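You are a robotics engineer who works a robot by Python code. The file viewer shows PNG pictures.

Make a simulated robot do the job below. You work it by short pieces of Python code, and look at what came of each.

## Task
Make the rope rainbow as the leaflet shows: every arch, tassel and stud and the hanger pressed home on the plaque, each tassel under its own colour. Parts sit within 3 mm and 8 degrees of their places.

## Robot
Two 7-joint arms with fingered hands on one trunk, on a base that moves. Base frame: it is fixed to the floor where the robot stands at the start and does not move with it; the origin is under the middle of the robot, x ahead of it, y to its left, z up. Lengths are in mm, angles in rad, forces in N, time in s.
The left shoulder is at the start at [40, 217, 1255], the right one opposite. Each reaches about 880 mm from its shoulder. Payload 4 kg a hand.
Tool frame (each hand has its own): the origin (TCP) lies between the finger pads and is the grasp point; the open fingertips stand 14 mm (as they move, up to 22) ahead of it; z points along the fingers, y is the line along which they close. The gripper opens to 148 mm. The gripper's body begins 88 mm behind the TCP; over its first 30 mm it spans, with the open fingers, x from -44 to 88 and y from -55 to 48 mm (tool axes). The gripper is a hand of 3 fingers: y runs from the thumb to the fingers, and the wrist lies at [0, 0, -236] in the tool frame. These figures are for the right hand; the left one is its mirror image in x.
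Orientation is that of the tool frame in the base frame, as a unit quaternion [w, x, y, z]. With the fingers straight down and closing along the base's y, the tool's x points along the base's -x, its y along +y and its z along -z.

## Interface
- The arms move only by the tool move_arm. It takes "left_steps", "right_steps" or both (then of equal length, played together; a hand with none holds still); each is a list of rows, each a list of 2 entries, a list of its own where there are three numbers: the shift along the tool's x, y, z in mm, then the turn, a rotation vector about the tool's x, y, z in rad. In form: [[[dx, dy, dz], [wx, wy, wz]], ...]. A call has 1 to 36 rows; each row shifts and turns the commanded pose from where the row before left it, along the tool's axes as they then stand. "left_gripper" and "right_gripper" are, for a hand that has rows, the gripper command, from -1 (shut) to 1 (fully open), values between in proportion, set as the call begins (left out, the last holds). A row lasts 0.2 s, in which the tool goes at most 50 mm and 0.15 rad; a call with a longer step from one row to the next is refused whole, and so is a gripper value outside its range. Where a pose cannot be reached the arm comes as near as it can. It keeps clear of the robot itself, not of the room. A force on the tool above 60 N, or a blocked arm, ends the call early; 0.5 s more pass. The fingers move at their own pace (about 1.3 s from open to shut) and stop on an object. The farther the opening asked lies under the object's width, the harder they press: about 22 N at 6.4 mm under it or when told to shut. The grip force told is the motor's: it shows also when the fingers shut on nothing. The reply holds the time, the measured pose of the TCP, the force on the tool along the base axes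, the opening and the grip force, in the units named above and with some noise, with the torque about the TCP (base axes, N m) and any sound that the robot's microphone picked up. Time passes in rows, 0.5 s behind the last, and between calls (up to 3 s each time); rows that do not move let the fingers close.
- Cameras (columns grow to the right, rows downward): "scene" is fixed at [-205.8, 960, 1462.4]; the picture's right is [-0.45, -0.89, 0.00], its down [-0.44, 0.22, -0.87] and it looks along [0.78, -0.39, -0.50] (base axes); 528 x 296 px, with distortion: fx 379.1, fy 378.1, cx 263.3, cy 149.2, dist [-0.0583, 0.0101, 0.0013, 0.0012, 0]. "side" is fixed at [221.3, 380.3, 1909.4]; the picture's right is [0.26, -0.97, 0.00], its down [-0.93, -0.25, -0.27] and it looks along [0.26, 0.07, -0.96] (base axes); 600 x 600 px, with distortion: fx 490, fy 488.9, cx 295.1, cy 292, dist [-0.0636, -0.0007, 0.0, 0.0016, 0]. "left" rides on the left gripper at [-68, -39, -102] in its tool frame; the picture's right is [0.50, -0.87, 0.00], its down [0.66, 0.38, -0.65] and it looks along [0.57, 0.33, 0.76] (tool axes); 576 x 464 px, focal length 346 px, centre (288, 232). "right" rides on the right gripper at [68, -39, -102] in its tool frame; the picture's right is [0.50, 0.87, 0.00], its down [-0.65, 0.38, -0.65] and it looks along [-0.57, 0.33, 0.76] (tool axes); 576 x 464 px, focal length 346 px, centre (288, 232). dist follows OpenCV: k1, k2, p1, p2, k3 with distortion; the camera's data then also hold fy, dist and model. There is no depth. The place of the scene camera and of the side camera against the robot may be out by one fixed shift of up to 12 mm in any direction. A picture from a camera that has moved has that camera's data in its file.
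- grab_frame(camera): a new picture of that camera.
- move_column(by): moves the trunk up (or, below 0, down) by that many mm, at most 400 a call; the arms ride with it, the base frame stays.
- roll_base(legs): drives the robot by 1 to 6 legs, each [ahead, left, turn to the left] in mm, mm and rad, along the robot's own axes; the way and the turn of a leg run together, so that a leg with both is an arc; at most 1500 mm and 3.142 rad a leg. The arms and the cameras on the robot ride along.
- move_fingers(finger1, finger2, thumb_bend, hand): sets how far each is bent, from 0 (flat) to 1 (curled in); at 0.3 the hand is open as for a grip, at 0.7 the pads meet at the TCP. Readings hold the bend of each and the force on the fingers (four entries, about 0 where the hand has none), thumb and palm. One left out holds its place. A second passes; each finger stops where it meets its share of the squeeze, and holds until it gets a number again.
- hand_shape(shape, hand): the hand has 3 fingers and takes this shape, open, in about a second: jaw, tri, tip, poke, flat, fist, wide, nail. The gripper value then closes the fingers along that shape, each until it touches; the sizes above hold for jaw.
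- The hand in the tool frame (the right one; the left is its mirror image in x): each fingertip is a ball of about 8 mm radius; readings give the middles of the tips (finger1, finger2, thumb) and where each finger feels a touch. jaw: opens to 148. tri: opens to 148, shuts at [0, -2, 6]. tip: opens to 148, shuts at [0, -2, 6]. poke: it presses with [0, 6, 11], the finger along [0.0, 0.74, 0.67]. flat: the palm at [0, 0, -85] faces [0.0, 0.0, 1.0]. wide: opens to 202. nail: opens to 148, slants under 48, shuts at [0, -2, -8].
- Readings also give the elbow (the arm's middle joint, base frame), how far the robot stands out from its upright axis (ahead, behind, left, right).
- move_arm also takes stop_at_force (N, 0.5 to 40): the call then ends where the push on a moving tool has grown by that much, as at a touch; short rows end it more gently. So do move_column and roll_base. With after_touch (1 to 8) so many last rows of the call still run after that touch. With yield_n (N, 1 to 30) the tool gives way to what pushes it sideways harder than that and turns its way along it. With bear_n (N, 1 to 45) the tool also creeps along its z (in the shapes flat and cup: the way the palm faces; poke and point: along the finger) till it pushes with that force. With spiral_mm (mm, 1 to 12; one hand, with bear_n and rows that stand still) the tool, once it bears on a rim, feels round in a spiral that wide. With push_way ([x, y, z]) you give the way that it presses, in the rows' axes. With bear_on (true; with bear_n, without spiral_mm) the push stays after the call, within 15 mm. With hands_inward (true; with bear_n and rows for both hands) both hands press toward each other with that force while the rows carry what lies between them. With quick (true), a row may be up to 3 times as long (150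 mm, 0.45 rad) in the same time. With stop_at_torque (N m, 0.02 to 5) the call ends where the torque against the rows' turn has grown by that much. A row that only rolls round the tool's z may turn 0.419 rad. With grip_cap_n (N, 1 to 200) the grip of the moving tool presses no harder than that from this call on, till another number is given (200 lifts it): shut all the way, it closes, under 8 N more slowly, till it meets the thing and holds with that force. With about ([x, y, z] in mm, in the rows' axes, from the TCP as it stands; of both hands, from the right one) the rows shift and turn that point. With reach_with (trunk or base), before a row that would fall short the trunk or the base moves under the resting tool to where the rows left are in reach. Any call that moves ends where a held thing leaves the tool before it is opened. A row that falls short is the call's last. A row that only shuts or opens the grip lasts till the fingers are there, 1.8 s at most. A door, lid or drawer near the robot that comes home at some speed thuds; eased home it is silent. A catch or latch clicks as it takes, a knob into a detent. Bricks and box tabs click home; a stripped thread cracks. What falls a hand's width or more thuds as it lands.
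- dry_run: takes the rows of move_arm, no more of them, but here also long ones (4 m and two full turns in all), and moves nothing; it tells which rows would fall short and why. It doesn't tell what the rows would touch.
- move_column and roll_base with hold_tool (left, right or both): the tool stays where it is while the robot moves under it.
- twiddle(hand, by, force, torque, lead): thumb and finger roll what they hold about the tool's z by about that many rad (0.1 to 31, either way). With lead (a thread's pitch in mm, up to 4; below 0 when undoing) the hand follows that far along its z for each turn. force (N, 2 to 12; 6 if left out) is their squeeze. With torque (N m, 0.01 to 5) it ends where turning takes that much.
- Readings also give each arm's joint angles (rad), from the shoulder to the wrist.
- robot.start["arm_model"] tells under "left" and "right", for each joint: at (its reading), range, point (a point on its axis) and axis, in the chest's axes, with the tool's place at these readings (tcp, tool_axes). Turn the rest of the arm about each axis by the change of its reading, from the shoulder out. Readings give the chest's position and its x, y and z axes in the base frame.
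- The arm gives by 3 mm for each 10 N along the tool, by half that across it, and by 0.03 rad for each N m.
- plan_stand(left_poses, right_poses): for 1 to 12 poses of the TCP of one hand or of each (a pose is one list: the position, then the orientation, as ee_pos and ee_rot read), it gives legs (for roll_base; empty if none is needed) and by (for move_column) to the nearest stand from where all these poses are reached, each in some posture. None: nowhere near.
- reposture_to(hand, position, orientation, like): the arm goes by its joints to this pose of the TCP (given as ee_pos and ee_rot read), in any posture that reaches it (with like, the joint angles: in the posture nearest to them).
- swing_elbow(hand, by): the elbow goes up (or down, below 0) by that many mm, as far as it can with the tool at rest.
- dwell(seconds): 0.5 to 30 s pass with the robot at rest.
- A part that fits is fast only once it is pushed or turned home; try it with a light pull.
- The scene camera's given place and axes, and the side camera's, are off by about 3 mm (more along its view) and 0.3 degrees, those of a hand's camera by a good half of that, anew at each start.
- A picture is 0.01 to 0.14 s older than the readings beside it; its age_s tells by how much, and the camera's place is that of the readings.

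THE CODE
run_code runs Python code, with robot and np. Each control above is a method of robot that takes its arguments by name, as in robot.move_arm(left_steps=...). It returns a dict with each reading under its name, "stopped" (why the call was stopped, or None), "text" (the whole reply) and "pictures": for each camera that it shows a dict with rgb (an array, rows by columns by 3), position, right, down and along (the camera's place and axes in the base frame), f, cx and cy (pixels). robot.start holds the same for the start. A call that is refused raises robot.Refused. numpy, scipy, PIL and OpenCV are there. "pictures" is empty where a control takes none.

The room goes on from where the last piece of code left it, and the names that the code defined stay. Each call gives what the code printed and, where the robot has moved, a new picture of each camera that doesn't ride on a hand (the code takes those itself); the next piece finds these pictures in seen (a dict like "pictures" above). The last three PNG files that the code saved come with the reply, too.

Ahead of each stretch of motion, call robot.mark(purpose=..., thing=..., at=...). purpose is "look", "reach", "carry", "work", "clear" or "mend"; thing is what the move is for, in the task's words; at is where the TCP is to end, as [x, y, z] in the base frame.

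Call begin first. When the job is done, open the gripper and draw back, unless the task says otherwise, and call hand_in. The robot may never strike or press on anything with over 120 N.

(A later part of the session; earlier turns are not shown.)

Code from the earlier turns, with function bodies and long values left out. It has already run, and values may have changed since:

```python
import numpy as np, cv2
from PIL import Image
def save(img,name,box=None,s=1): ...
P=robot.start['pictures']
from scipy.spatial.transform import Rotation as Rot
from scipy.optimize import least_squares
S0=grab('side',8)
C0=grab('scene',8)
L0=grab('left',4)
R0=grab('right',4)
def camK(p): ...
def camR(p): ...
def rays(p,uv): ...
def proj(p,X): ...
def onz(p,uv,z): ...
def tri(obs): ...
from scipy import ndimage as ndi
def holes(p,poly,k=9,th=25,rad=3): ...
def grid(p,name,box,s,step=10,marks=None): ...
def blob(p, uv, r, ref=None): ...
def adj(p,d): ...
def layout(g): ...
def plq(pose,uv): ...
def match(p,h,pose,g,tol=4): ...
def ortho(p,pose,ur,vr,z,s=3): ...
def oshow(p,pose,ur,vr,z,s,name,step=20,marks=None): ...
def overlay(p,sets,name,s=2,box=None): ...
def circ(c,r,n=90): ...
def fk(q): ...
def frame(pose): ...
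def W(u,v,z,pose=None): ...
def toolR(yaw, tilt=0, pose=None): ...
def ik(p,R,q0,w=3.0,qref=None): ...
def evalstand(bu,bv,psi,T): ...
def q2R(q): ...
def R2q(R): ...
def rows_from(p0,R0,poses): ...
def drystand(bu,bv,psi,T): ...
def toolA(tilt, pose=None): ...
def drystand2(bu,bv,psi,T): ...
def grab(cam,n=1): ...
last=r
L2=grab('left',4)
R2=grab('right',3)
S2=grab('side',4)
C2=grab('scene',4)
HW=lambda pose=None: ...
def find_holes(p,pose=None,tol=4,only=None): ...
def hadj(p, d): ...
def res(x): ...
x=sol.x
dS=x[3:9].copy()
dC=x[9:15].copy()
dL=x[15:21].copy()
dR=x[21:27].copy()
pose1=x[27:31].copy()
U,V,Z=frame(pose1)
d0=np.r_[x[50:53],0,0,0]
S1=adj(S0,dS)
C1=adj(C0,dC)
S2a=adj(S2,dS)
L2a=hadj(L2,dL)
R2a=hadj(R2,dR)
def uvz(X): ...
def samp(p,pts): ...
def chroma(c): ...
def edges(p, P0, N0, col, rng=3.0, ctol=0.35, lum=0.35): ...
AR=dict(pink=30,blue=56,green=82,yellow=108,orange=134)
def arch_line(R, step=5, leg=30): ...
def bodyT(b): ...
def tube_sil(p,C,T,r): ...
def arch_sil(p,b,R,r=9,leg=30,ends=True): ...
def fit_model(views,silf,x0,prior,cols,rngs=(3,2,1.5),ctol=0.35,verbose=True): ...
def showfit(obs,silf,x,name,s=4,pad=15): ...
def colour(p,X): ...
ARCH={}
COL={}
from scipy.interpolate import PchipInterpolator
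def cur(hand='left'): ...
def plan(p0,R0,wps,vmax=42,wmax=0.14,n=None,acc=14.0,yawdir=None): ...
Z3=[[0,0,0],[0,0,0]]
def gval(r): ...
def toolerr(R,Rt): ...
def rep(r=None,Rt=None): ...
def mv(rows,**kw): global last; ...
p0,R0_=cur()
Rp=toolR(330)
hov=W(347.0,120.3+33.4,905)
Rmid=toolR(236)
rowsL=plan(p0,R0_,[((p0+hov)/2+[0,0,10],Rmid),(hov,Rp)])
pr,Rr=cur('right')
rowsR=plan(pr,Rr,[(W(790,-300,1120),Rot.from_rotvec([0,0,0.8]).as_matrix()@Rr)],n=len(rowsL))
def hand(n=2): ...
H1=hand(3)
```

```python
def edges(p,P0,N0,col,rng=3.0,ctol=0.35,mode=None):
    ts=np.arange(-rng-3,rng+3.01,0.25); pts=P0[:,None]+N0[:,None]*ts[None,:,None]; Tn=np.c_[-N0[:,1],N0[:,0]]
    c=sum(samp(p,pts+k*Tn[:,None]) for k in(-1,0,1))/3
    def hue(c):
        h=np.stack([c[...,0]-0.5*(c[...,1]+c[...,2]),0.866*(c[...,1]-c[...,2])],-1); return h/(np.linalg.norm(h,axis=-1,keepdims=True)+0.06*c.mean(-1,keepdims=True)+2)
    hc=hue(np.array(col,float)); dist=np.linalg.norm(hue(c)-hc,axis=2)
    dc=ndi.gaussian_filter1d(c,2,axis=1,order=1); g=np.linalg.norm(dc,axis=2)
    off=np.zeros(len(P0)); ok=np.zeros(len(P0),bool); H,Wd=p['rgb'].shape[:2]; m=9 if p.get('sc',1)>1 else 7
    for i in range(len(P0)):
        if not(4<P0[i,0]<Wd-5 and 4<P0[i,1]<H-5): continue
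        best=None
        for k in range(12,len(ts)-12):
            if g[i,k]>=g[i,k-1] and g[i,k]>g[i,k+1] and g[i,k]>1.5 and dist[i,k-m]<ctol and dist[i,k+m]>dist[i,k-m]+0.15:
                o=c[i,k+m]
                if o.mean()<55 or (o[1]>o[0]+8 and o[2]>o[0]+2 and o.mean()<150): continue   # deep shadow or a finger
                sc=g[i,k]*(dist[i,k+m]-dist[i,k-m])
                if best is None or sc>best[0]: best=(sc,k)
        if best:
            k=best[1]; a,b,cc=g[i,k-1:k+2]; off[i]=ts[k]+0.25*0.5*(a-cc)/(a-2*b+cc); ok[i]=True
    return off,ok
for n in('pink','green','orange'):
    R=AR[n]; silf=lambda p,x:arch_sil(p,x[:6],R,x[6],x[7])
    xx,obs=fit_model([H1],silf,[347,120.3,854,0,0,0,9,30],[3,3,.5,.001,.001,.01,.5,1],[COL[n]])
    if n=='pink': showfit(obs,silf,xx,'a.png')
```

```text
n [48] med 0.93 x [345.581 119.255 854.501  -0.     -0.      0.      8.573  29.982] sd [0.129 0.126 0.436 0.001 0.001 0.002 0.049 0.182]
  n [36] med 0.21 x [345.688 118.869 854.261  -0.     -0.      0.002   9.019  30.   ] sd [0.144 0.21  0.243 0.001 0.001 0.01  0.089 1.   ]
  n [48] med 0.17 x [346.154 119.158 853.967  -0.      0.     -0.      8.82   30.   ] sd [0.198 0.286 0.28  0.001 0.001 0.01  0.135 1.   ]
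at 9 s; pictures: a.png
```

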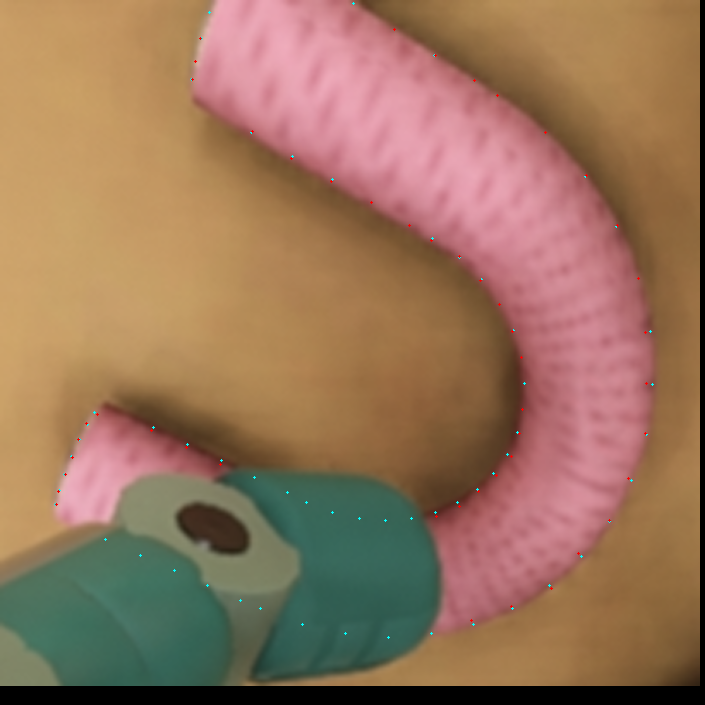

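```python
def goto(wps,**kw):
    pk={k:kw.pop(k) for k in('vmax','wmax','n') if k in kw}
    p0,R0=cur(); rows=plan(p0,R0,wps,**pk); 
    return mv(rows,**kw)
tg=W(345.8,152.5,861)
robot.mark(purpose='reach',thing='pink arch',at=tg.round().tolist())
goto([(tg,Rp)],vmax=15,stop_at_force=5); rep(Rt=Rp)
H2=hand(2); overlay(H2,[(arch_sil(H2,[345.8,119.1,854,0,0,0],R)[0],(0,255,255)) for R in(30,82,134)],'a.png',2.3)
```

```text
t 11.5 stop None uvz [347.78 152.11 861.9 ] F [ 0.5  0.  -0.4] M [-0.03 -0.01  0.03] gap 35.5 grip 0.0 rot [ 0.003  0.001 -0.001]
    left_bend: [0.6, 0.6, 0.61]
    left_finger forces: [0.1, 0.0, 0.0, 0.1, 0.0, 0.0]
    left_fingertips: [[-22.2, 12.9, 6.5], [22.1, 12.7, 5.6], [-0.1, -25.4, 6.4]]
    left_joint angles: [-1.147, 2.356, 0.243, 1.803, -1.548, 0.616, 2.246]
    left joints allow a turn about the tool's z of: [5.236, -0.873]
at 11 s; pictures: scene, side, a.png
```

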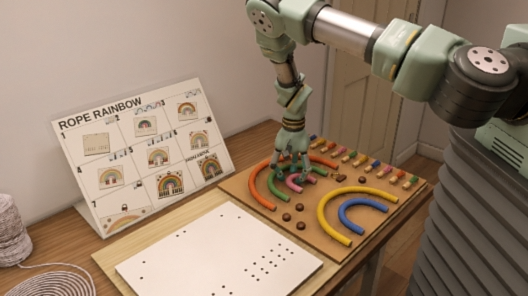

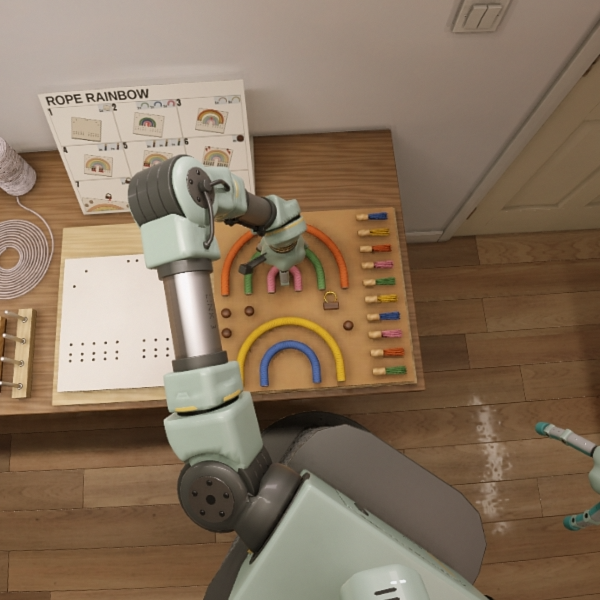

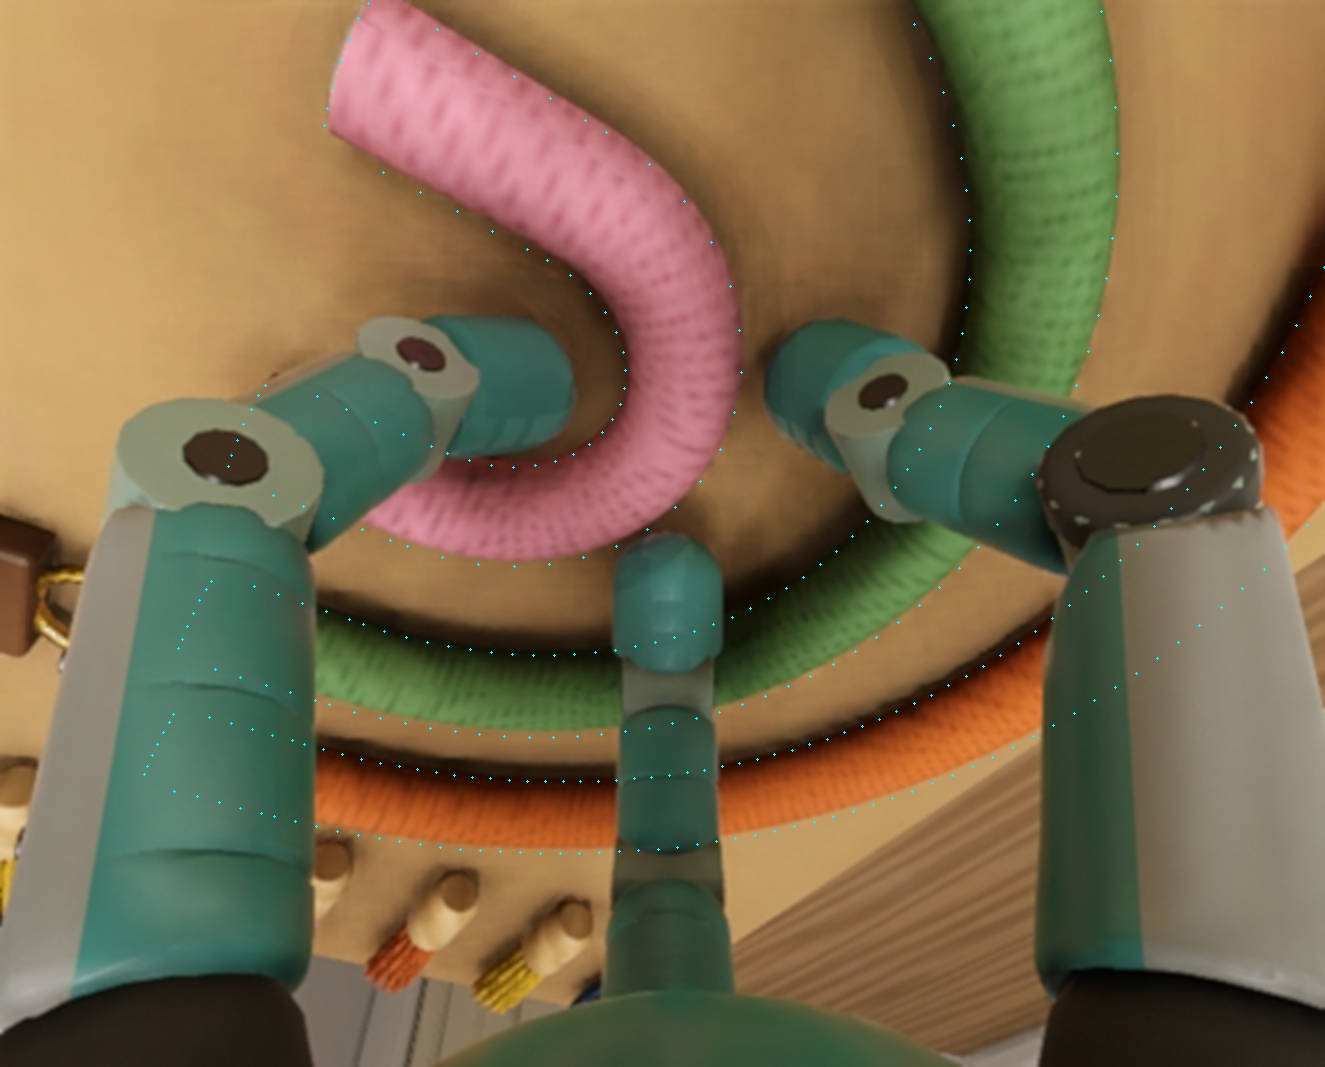

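```python
def camtool(p,st):
    R=q2R(st['left_ee_rot']); return R.T@(p['position']-np.array(st['left_ee_pos'])), camR(p)@R
print(camtool(P['left'],robot.start)[0]); print(camtool(P['left'],robot.start)[1])
raw=grab('left',1); print(camtool(raw,last)); 
print(last['text'])
for n in('pink','green','orange'):
    R=AR[n]; silf=lambda p,x:arch_sil(p,x[:6],R,x[6],x[7])
    xx,obs=fit_model([H2],silf,[346,119.3,854,0,0,0,9,30],[3,3,.5,.001,.001,.01,.5,1],[COL[n]])
print([k for k in last['pictures']])
for c in last['pictures']: print(c,last['pictures'][c]['position'])
```

```text
[ -66.196  -39.504 -102.254]
[[ 0.498 -0.867  0.   ]
 [ 0.656  0.377 -0.654]
 [ 0.567  0.326  0.757]]
(array([ -69.025,  -39.597, -101.738]), array([[ 0.5  , -0.866,  0.   ],
       [ 0.655,  0.378, -0.654],
       [ 0.566,  0.327,  0.756]]))
clock: 11.5
left_ee_pos: [555.8, 489.9, 861.9]
left_ee_rot: [-0.001, 0.995, -0.097, 0.001]
left_contact_force: [0.2, -0.5, -0.4]
left_moment: [-0.02, 0.03, 0.03]
left_finger_gap: 35.5
left_grip_force: 0.0
left_shape: jaw
left_bend: [0.6, 0.6, 0.61]
left_finger forces: [0.1, 0.0, 0.0, 0.1, 0.0, 0.0]
left_fingertips: [[-22.2, 12.9, 6.5], [22.1, 12.7, 5.6], [-0.1, -25.4, 6.4]]
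left_joint angles: [-1.147, 2.356, 0.243, 1.803, -1.548, 0.616, 2.246]
left_elbow: [447.6, 600.8, 1335.6]
right_ee_pos: [271.4, -76.0, 1121.9]
right_ee_rot: [0.0, -0.233, 0.973, 0.001]
right_contact_force: [-0.3, 0.0, -0.3]
right_moment: [0.01, 0.0, 0.0]
right_finger_gap: 147.9
right_grip_force: 0.1
right_shape: jaw
right_bend: [0.3, 0.3, 0.3]
right_finger forces: [0.1, 0.0, 0.0, 0.0, 0.0, 0.0]
right_fingertips: [[71.0, 41.3, 5.7], [-71.4, 40.4, 6.9], [0.4, -81.5, 6.4]]
right_joint angles: [1.904, 0.955, -1.555, 2.358, -1.895, 2.002, 1.531]
right_elbow: [114.5, -305.4, 1331.8]
left joints allow a turn about the tool's z of: [5.236, -0.873]
trunk travel left (down, up): [-425.0, 81.0]
robot x, y, heading: [20.3, 244.9, -0.324]
stands out: [493.0, 276.0, 548.0, 561.0]
chest position: [27.7, 246.0, 1253.9]
chest axes: [[0.9482, -0.3176, -0.0042], [0.3176, 0.9482, -0.0001], [0.004, -0.0012, 1.0]]
  n [36] med 0.5 x [344.654 118.417 853.866  -0.     -0.      0.003   8.678  29.401] sd [0.134 0.118 0.262 0.001 0.001 0.004 0.049 0.245]
  n [36] med 0.22 x [344.567 118.949 853.734   0.      0.     -0.      8.574  30.   ] sd [0.19  0.197 0.43  0.001 0.001 0.01  0.265 1.   ]
  n [31] med 0.1 x [344.138 118.125 853.834  -0.      0.     -0.      8.81   30.   ] sd [0.463 0.533 0.413 0.001 0.001 0.01  0.35  1.   ]
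[]
at 11 s; pictures: none, as the robot has not moved
```

```python
mv([Z3],left_gripper=-1); rep(Rt=Rp); print(last['right_ee_pos'],last['right_ee_rot'])
H3=hand(2); print(camtool(H3,last)[0])
R=30; silf=lambda p,x:arch_sil(p,x[:6],R,x[6],x[7])
xx,obs=fit_model([H3],silf,[345,118.5,854,0,0,0,9,30],[3,3,2,.05,.05,.1,.3,.3],[COL['pink']])
overlay(H3,[(arch_sil(H3,xx[:6],30)[0],(0,255,255))],'a.png',2.3)
```

```text
t 13.1 stop None uvz [345.55 153.29 861.9 ] F [-3.5  3.   0.1] M [ 0.05  0.05 -0.05] gap 16.8 grip 21.9 rot [ 0.002 -0.001 -0.005]
    left_mean force: [1.03, 1.57, 0.39]
    left_bend: [0.65, 0.71, 0.66]
    left_finger forces: [23.2, 11.9, 0.0, 0.1, 16.2, 0.0]
    left_fingertips: [[-14.7, 11.0, 5.9], [10.0, -0.2, 1.9], [-0.1, -12.5, 3.2]]
    left_touch: [[-10.9, 7.8, 7.1], [6.4, 1.9, 10.0], [-1.2, -9.0, 7.4]]
    left_joint angles: [-1.147, 2.354, 0.241, 1.799, -1.55, 0.62, 2.241]
    left joints allow a turn about the tool's z of: [5.236, -0.873]
[272.3, -75.2, 1121.9] [-0.001, -0.233, 0.973, 0.001]
[ -68.723  -37.175 -103.331]
  n [33] med 0.33 x [349.534 117.538 852.623   0.014  -0.01   -0.008   8.745  30.076] sd [0.317 0.155 0.666 0.007 0.01  0.003 0.081 0.239]
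at 13 s; pictures: scene, side, a.png
```

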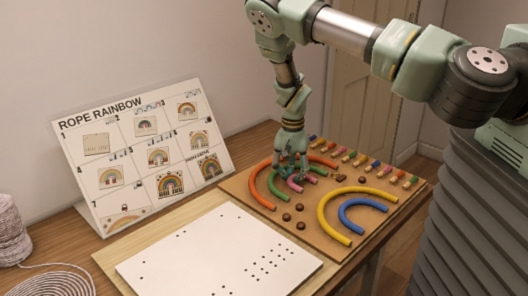

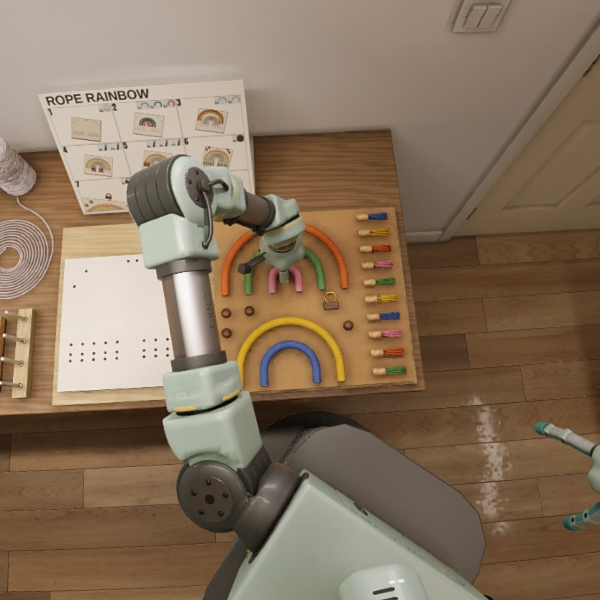

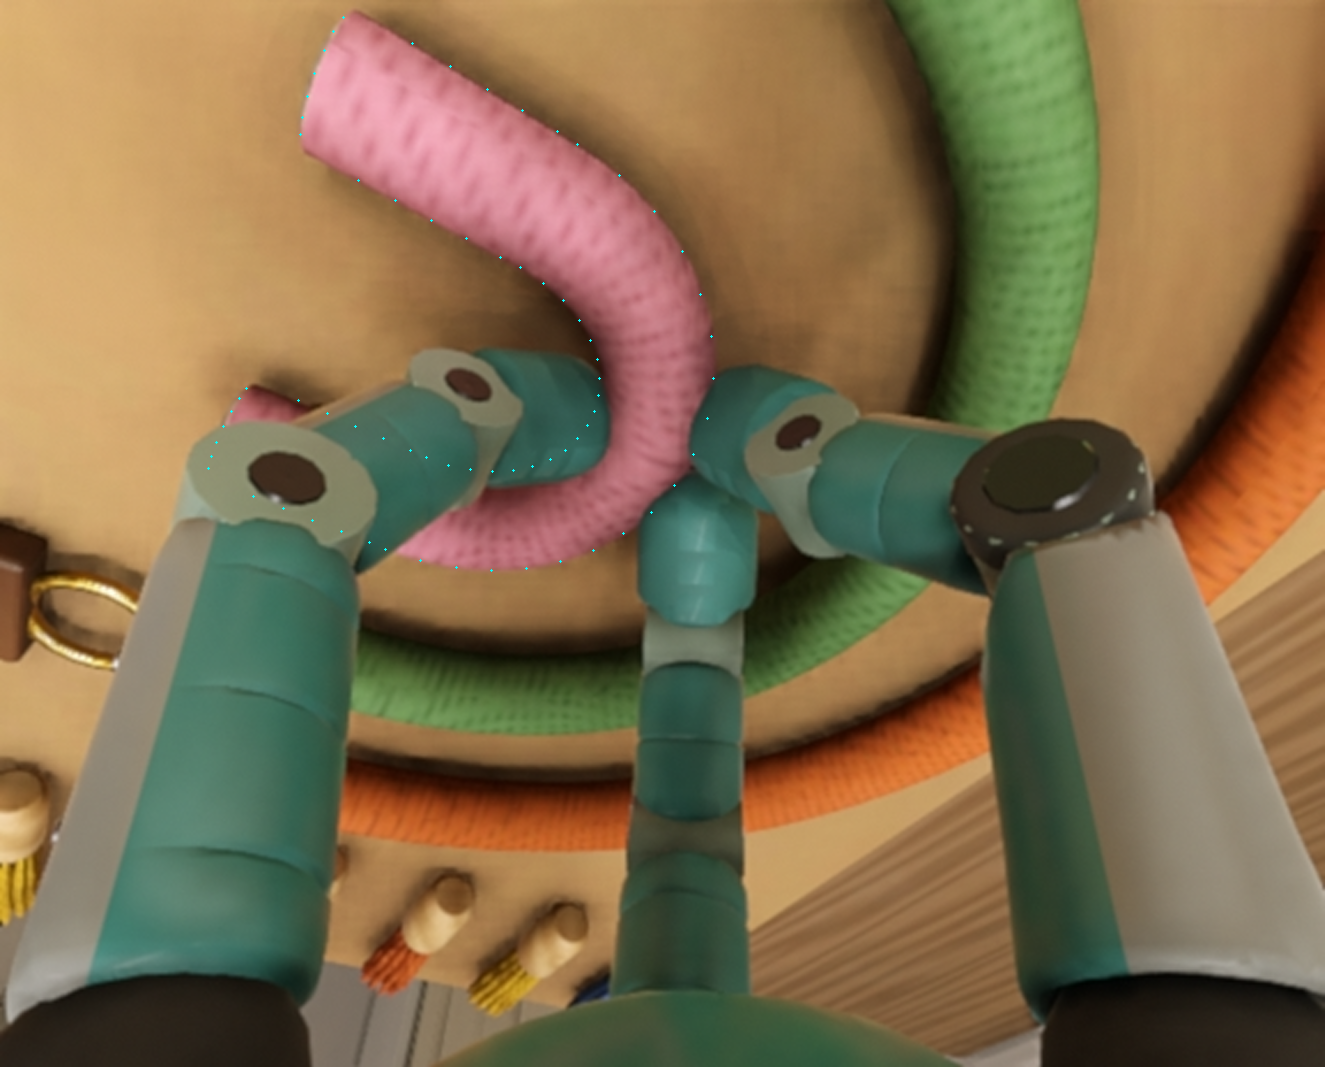

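```python
xg,_=fit_model([H3],lambda p,x:arch_sil(p,x[:6],82,x[6],x[7]),[346,118.5,854,0,0,0,9,30],[3,3,.3,.001,.001,.01,.5,1],[COL['green']])
p0,R0_=cur(); tg=W(-2,55,886)
robot.mark(purpose='carry',thing='pink arch',at=tg.round().tolist())
rows=plan(p0,R0_,[(p0+[0,0,18],R0_)],n=3)
p1=p0+[0,0,18]
rows+=plan(p1,R0_,[(W(310,142,908),Rp),(W(40,62,908),Rp),(tg,Rp)],vmax=40)
mv(rows); rep(Rt=Rp)
H4=hand(3); print(camtool(H4,last)[0])
overlay(H4,[(HW(),(255,0,0))],'a.png',2.3)
save(grab('scene',4)['rgb'],'b.png',(170,200,330,296),8)
```

```text
n [33] med 0.27 x [346.823 119.068 854.022  -0.     -0.     -0.      8.494  30.   ] sd [0.14  0.194 0.277 0.001 0.001 0.01  0.182 1.   ]
t 15.1 stop stopped in row 8 (left hand): the held thing left the tool; the commanded pose is now the measured one uvz [294.65 136.48 908.2 ] F [ 0.2 -0.7 -0.7] M [-0.01  0.   -0.02] gap 2.7 grip 0.1 rot [-0.004  0.006  0.007]
    left_bend: [0.69, 0.7, 0.69]
    left_finger forces: [0.0, 0.0, 0.0, 0.0, 0.1, 0.0]
    left_fingertips: [[-9.6, 4.7, 6.6], [7.5, 4.5, 5.6], [0.0, -9.3, 5.9]]
    left_joint angles: [-0.888, 2.239, 0.07, 1.953, -1.59, 0.686, 2.175]
    left joints allow a turn about the tool's z of: [5.061, -0.873]
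    stopped in row 8 (left hand): the held thing left the tool; the commanded pose is now the measured one
[ -68.461  -39.684 -103.84 ]
at 15 s; pictures: scene, side, a.png, b.png
```

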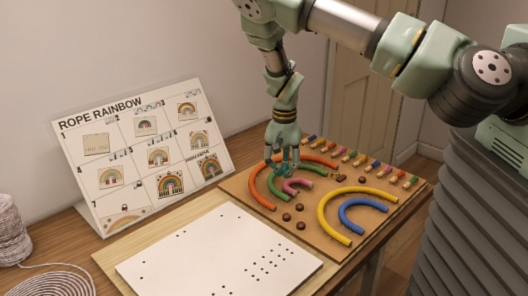

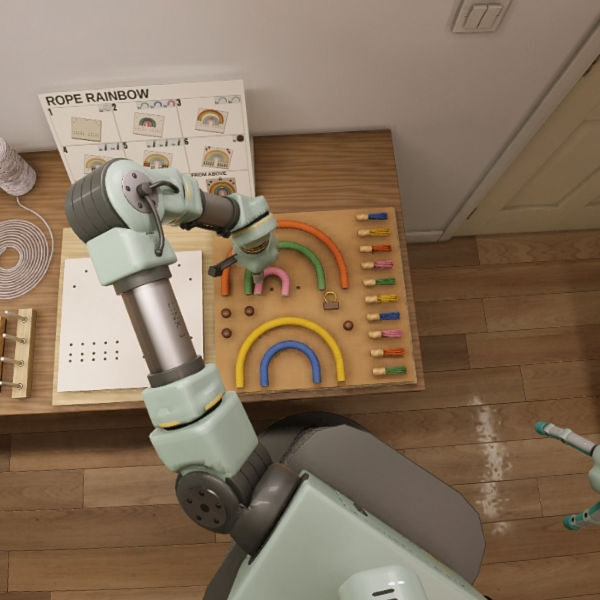

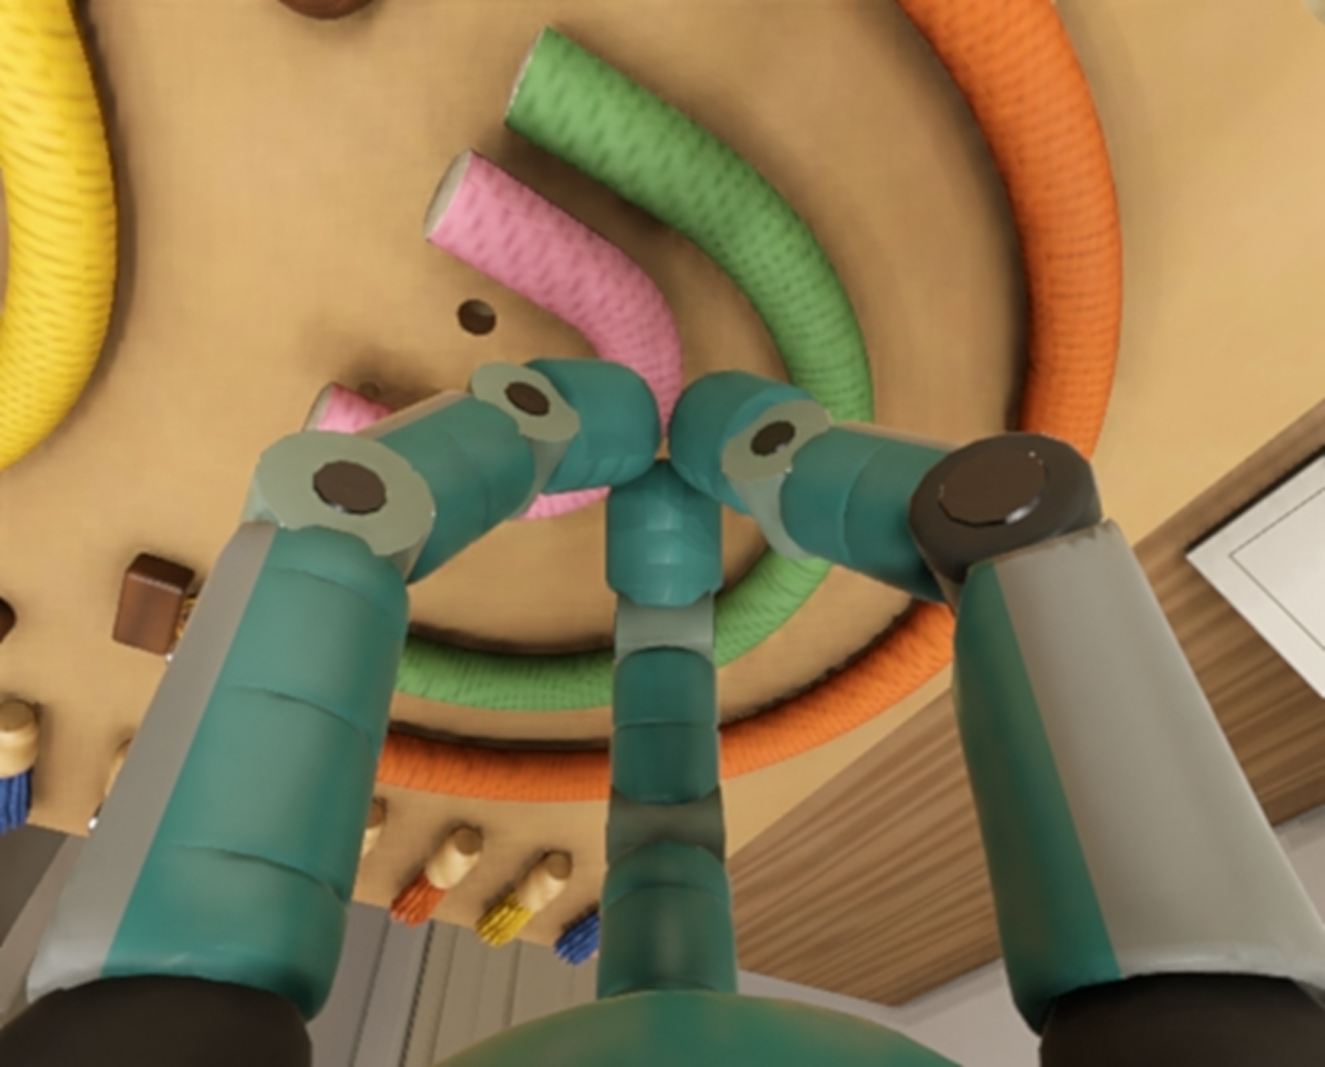

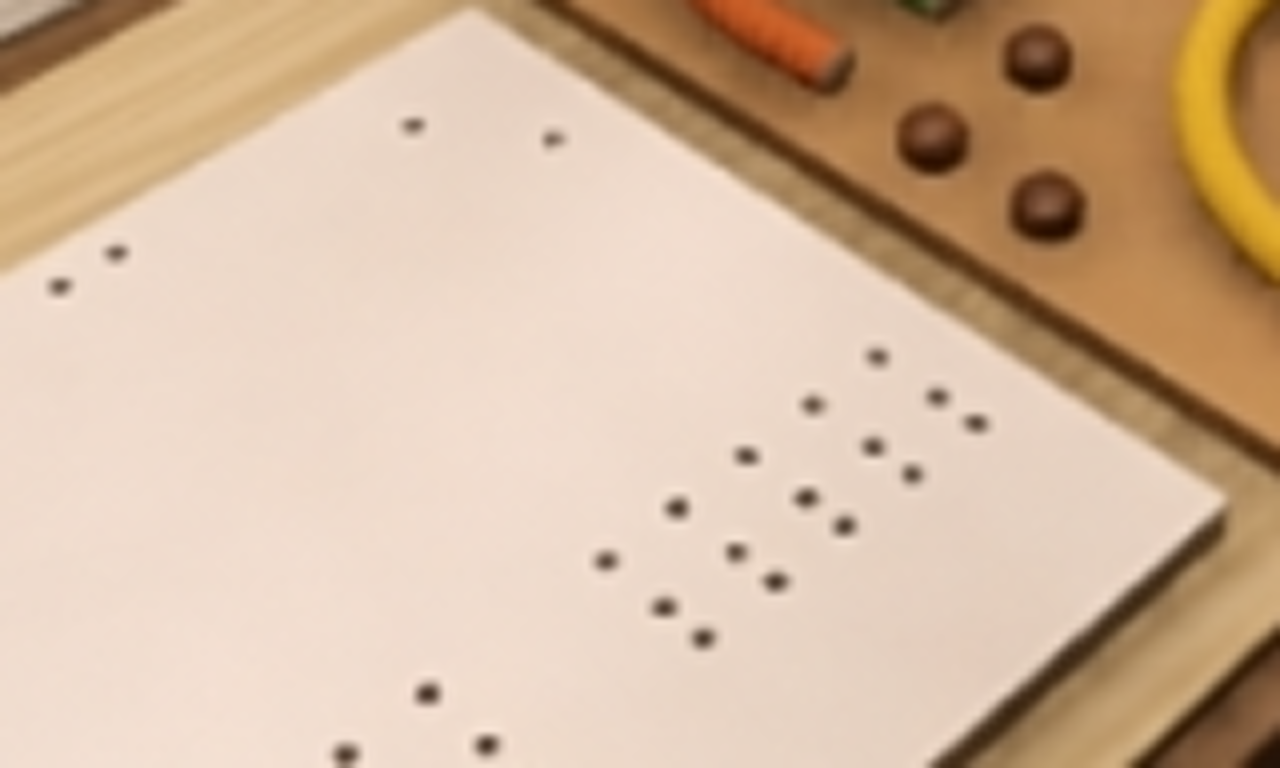

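```python
xg,_=fit_model([H4],lambda p,x:arch_sil(p,x[:6],82,x[6],x[7]),[346,119.5,854,0,0,0,9,30],[3,3,2,.001,.001,.01,.2,.2],[COL['green']])
xo,_=fit_model([H4],lambda p,x:arch_sil(p,x[:6],134,x[6],x[7]),[346,119.5,854,0,0,0,9,30],[3,3,2,.001,.001,.01,.2,.2],[COL['orange']])
S4=adj(grab('side',6),dS); C4=adj(grab('scene',6),dC)
grid(H4,'a.png',(120,50,320,240),7)
oshow(S4,pose1,(240,440),(60,200),845,7,'b.png',10)
grid(C4,'c.png',(255,155,345,210),14)
```

```text
n [66] med 0.39 x [347.96  120.793 852.747  -0.     -0.     -0.      9.03   29.927] sd [0.103 0.156 0.243 0.001 0.001 0.003 0.047 0.188]
  n [50] med 0.22 x [347.722 120.384 853.155  -0.      0.     -0.      9.016  30.   ] sd [0.169 0.33  0.325 0.001 0.001 0.01  0.127 0.2  ]
at 15 s; pictures: a.png, b.png, c.png
```

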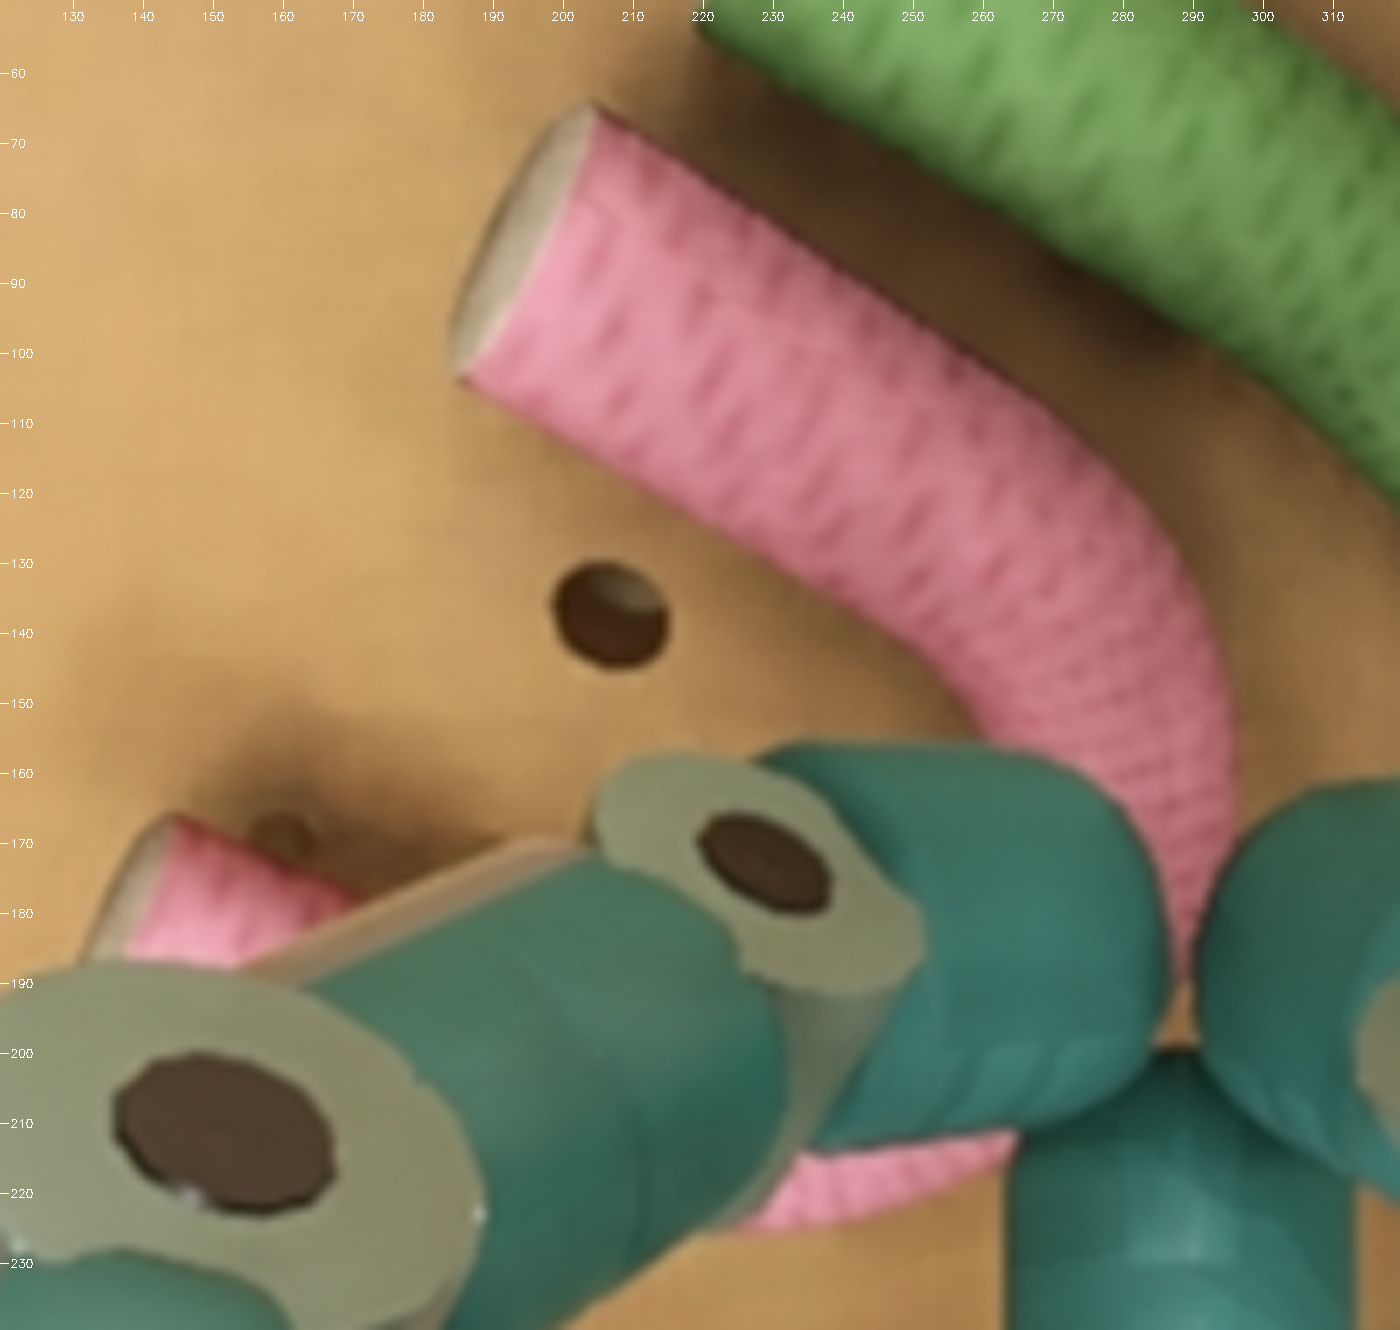

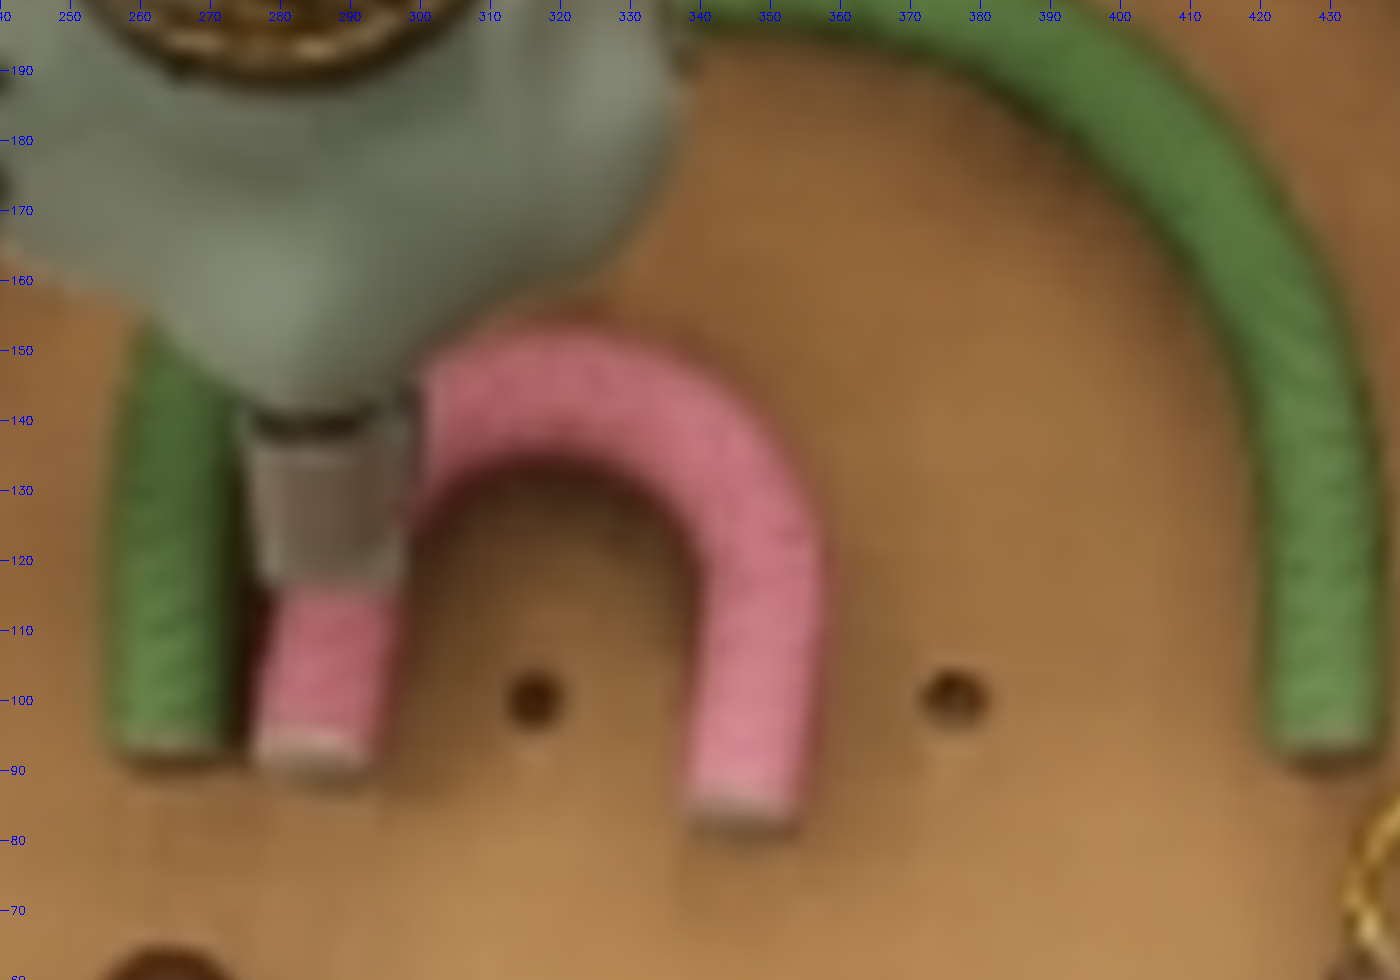

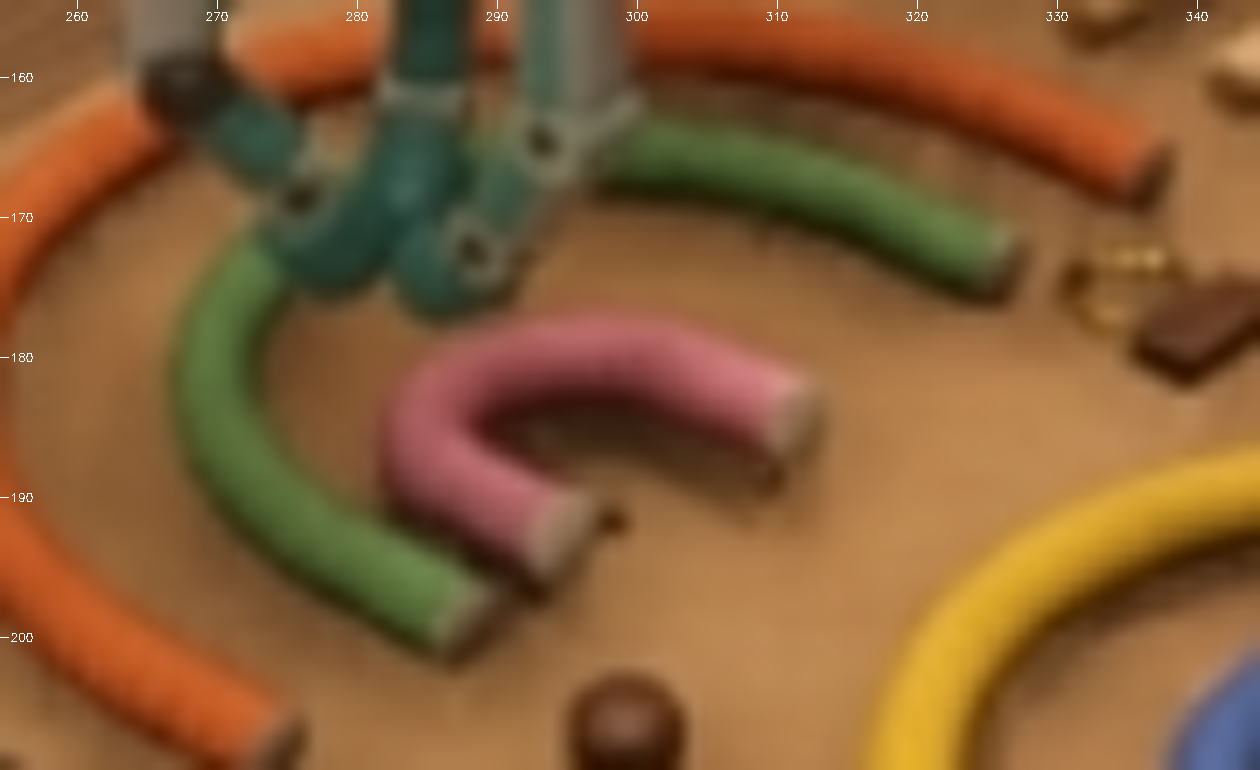

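```python
H4r=adj(H4,np.r_[W(346.5,120,853.5)-W(347.9,120.7,852.9),0,0,0])
R=30; silf=lambda p,x:arch_sil(p,x[:6],R,x[6],x[7])
xx,obs=fit_model([H4r,S4,C4],silf,[317,113,859,-0.17,0,-0.09,9,30],[5,5,5,.1,.05,.1,.3,.3],[COL['pink']]*3,rngs=(4,3,2,1.5))
showfit(obs,silf,xx,'a.png'); xp=xx.copy()
t,Rm=bodyT(xx[:6])
for nm,l in(('apex',[0,30,0]),('pegL',[-30,-20,0]),('pegR',[30,-20,0])): print(nm,uvz(t+Rm@l))
for Lp in(6,8,10,12): print(Lp,proj(H4r,t+Rm@[30,-20,-9-Lp]),uvz(t+Rm@[30,-20,-9-Lp]))
for z in(843,844.5,846):
    X=onz(H4r,[[206.8,137.5],[198.3,136],[215.3,139]],z); print(z,uvz(X),np.linalg.norm(X[1]-X[2]))
print(tri([(H4r,np.array([206.8,137.5])),(S4,proj(S4,W(316.4,100,845))[0]),(C4,np.array([298.2,191.7]))]), uvz(tri([(H4r,np.array([206.8,137.5])),(S4,proj(S4,W(316.4,100,845))[0]),(C4,np.array([298.2,191.7]))])[0]))
```

```text
n [38, 43, 31] med 0.67 x [318.794 110.784 861.183  -0.174   0.017  -0.132   8.487  29.723] sd [0.183 0.153 0.333 0.006 0.005 0.003 0.05  0.202]
apex [322.666 140.073 855.973]
pegL [286.475  95.218 864.819]
pegR [345.949  87.298 864.496]
6 [[158.63  171.808]] [345.527  84.725 849.724]
8 [[159.077 169.578]] [345.47   84.383 847.755]
10 [[159.518 167.379]] [345.414  84.04  845.785]
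12 [[159.953 165.211]] [345.358  83.697 843.815]
843 [[317.197  99.925 843.   ]
 [318.673  95.774 843.   ]
 [315.712 104.101 843.   ]] 8.83773139522807
844.5 [[316.39   99.893 844.5  ]
 [317.853  95.778 844.5  ]
 [314.918 104.031 844.5  ]] 8.759846425664007
846 [[315.582  99.86  846.   ]
 [317.033  95.782 846.   ]
 [314.123 103.962 846.   ]] 8.681961456099863
(array([495.82 , 502.485, 846.358]), [array([-1.52,  1.26]), array([0.  , 0.07]), array([-0.37,  0.16])]) [316.443  99.44  846.358]
at 15 s; pictures: a.png
```

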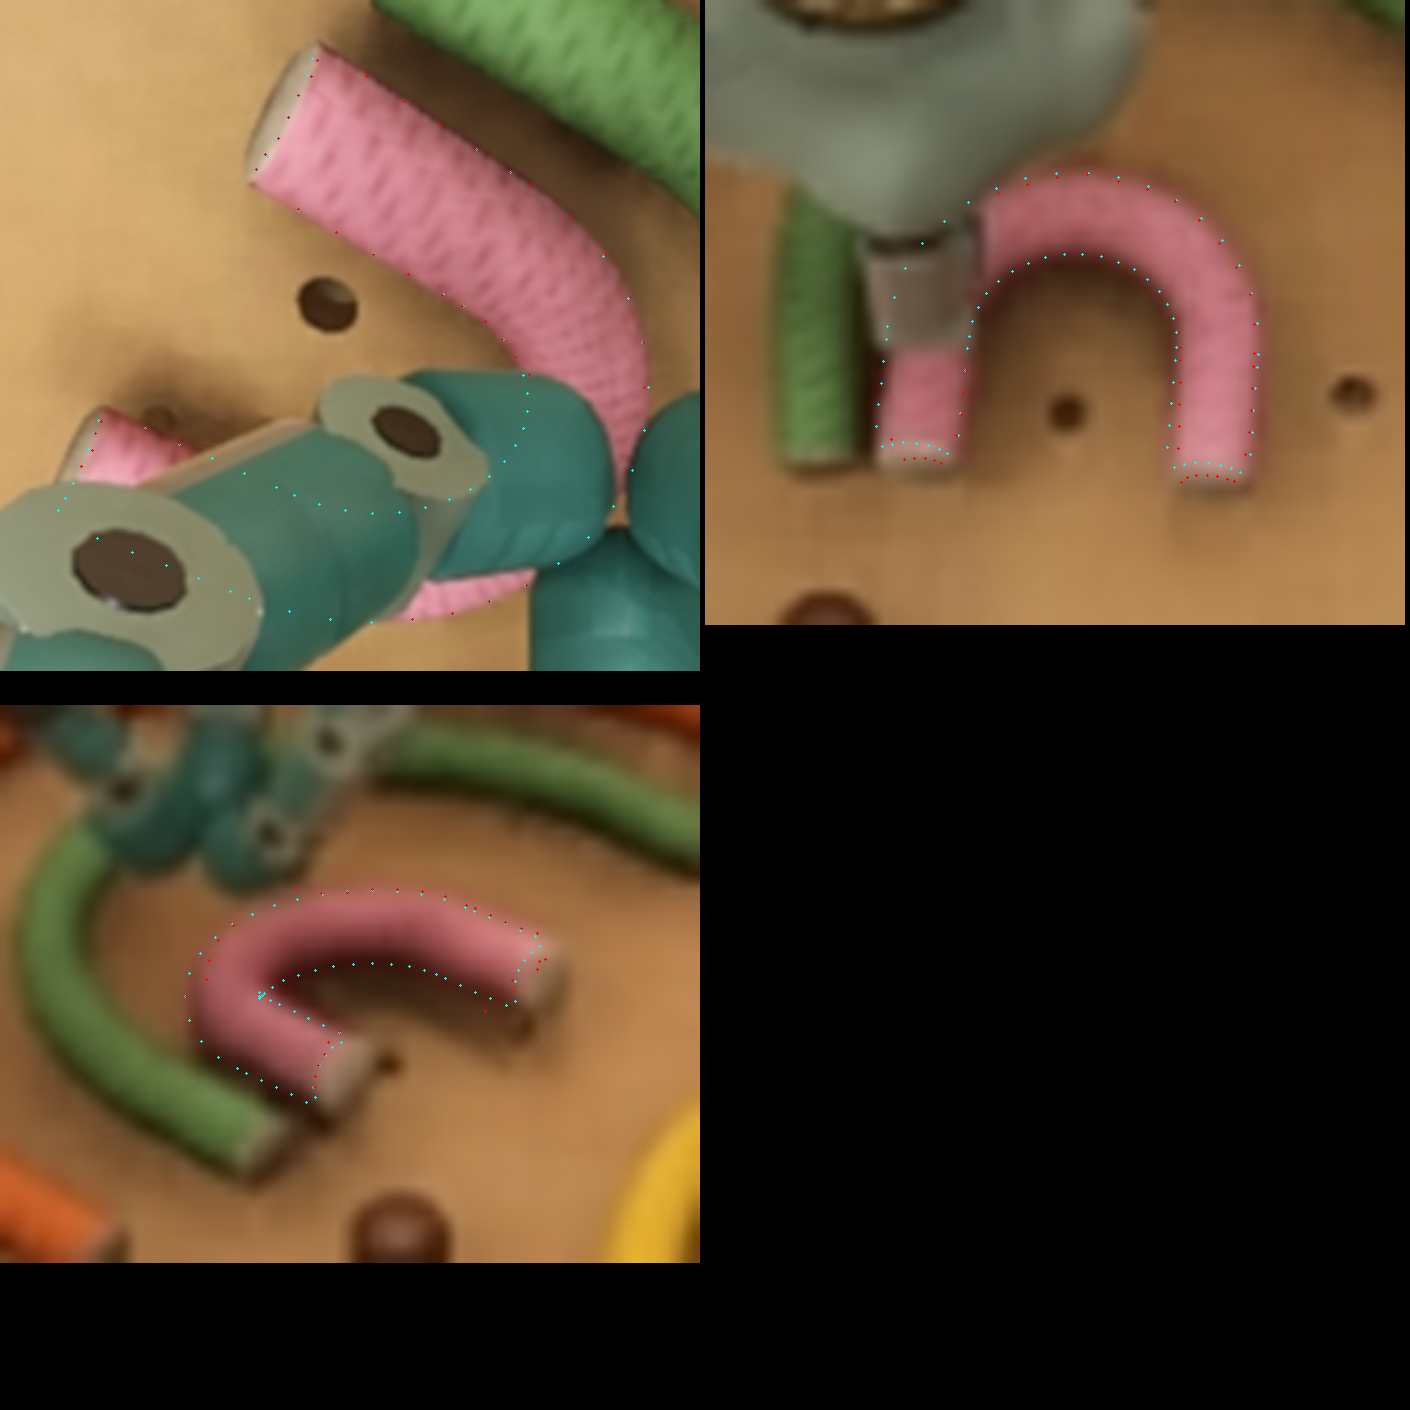

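```python
CM=np.array([[0.5,-0.8660,0],[0.6547,0.3780,-0.6547],[0.5669,0.3273,0.7559]]); CM=camR(dict(right=CM[0],down=CM[1],along=CM[2]))
COFF=np.array([-67.55,-39,-102.])
def cam_in_tool():
    q=hadj(dict(position=COFF,right=CM[0],down=CM[1],along=CM[2]),dL); return q['position'],camR(q)
def tcp_from(p):
    o,M=cam_in_tool(); R=camR(p).T@M; return p['position']-R@o,R
EST=list(tcp_from(H4r)); print(uvz(EST[0]),toolerr(EST[1],Rp))
def goto(wps,pre=(),post=(),**kw):
    global EST
    pk={k:kw.pop(k) for k in('vmax','wmax','n') if k in kw}
    rows=list(pre)+plan(EST[0],EST[1],wps,**pk)+list(post)
    return run(rows,**kw)
def after(rows,E=None):
    p,R=E or EST; p=p.copy()
    for a,b in rows: p=p+R@a; R=R@Rot.from_rotvec(b).as_matrix()
    return [p,R]
def run(rows,**kw):
    global EST
    r=mv(rows,**kw)
    EST=list(cur()) if (r['stopped'] or 'bear_n' in kw) else after(rows)
    return r
def bend(r): return float(0.7-(r-8)/185.)
def fing(**kw):
    global last
    last=robot.move_fingers(hand='left',**kw); return last
a_=np.array([np.sin(0.132),np.cos(0.132)]); g_=np.array([318.8,110.8])+13.3*a_
Rg=toolR(270-np.degrees(0.132))
robot.mark(purpose='mend',thing='pink arch',at=W(*g_,859).round().tolist())
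fing(thumb_bend=bend(37)); rep()
goto([(W(*g_,886),Rg)],grip_cap_n=8); rep(Rt=Rg)
H5=hand(2)
silf=lambda p,x:arch_sil(p,x[:6],30,x[6],x[7])
overlay(H5,[(arch_sil(H5,xp[:6],30)[0],(0,255,255)),(arch_sil(H5,[346.5,120,853.5,0,0,0],82)[0],(0,255,255))],'a.png',2.3)
```

```text
[292.939 135.905 909.345] [-0.004  0.004  0.006]
t 16.2 stop None uvz [294.54 134.61 908.9 ] F [0.4 0.7 0.1] M [-0.   -0.03 -0.01] gap 26.2 grip 0.1 
    left_mean force: [0.27, -0.02, 0.04]
    left_bend: [0.7, 0.7, 0.54]
    left_finger forces: [0.0, 0.0, 0.1, 0.0, 0.0, 0.0]
    left_fingertips: [[-7.4, 3.1, 7.4], [6.2, 3.3, 6.6], [-0.5, -37.7, 5.4]]
    left_joint angles: [-0.885, 2.239, 0.068, 1.957, -1.593, 0.684, 2.178]
t 19.3 stop None uvz [322.03 123.19 885.6 ] F [-0.3 -0.1  0.6] M [ 0.05  0.   -0.01] gap 26.3 grip 0.0 rot [-0.003 -0.002  0.006]
    left_bend: [0.7, 0.7, 0.54]
    left_finger forces: [0.0, 0.0, 0.0, 0.0, 0.1, 0.0]
    left_fingertips: [[-7.4, 3.1, 7.4], [6.2, 3.3, 6.6], [-0.5, -37.7, 5.4]]
    left_joint angles: [-1.002, 2.321, 0.119, 1.96, -1.644, 0.592, 1.176]
    left joints allow a turn about the tool's z of: [4.189, -1.92]
at 19 s; pictures: scene, side, a.png
```

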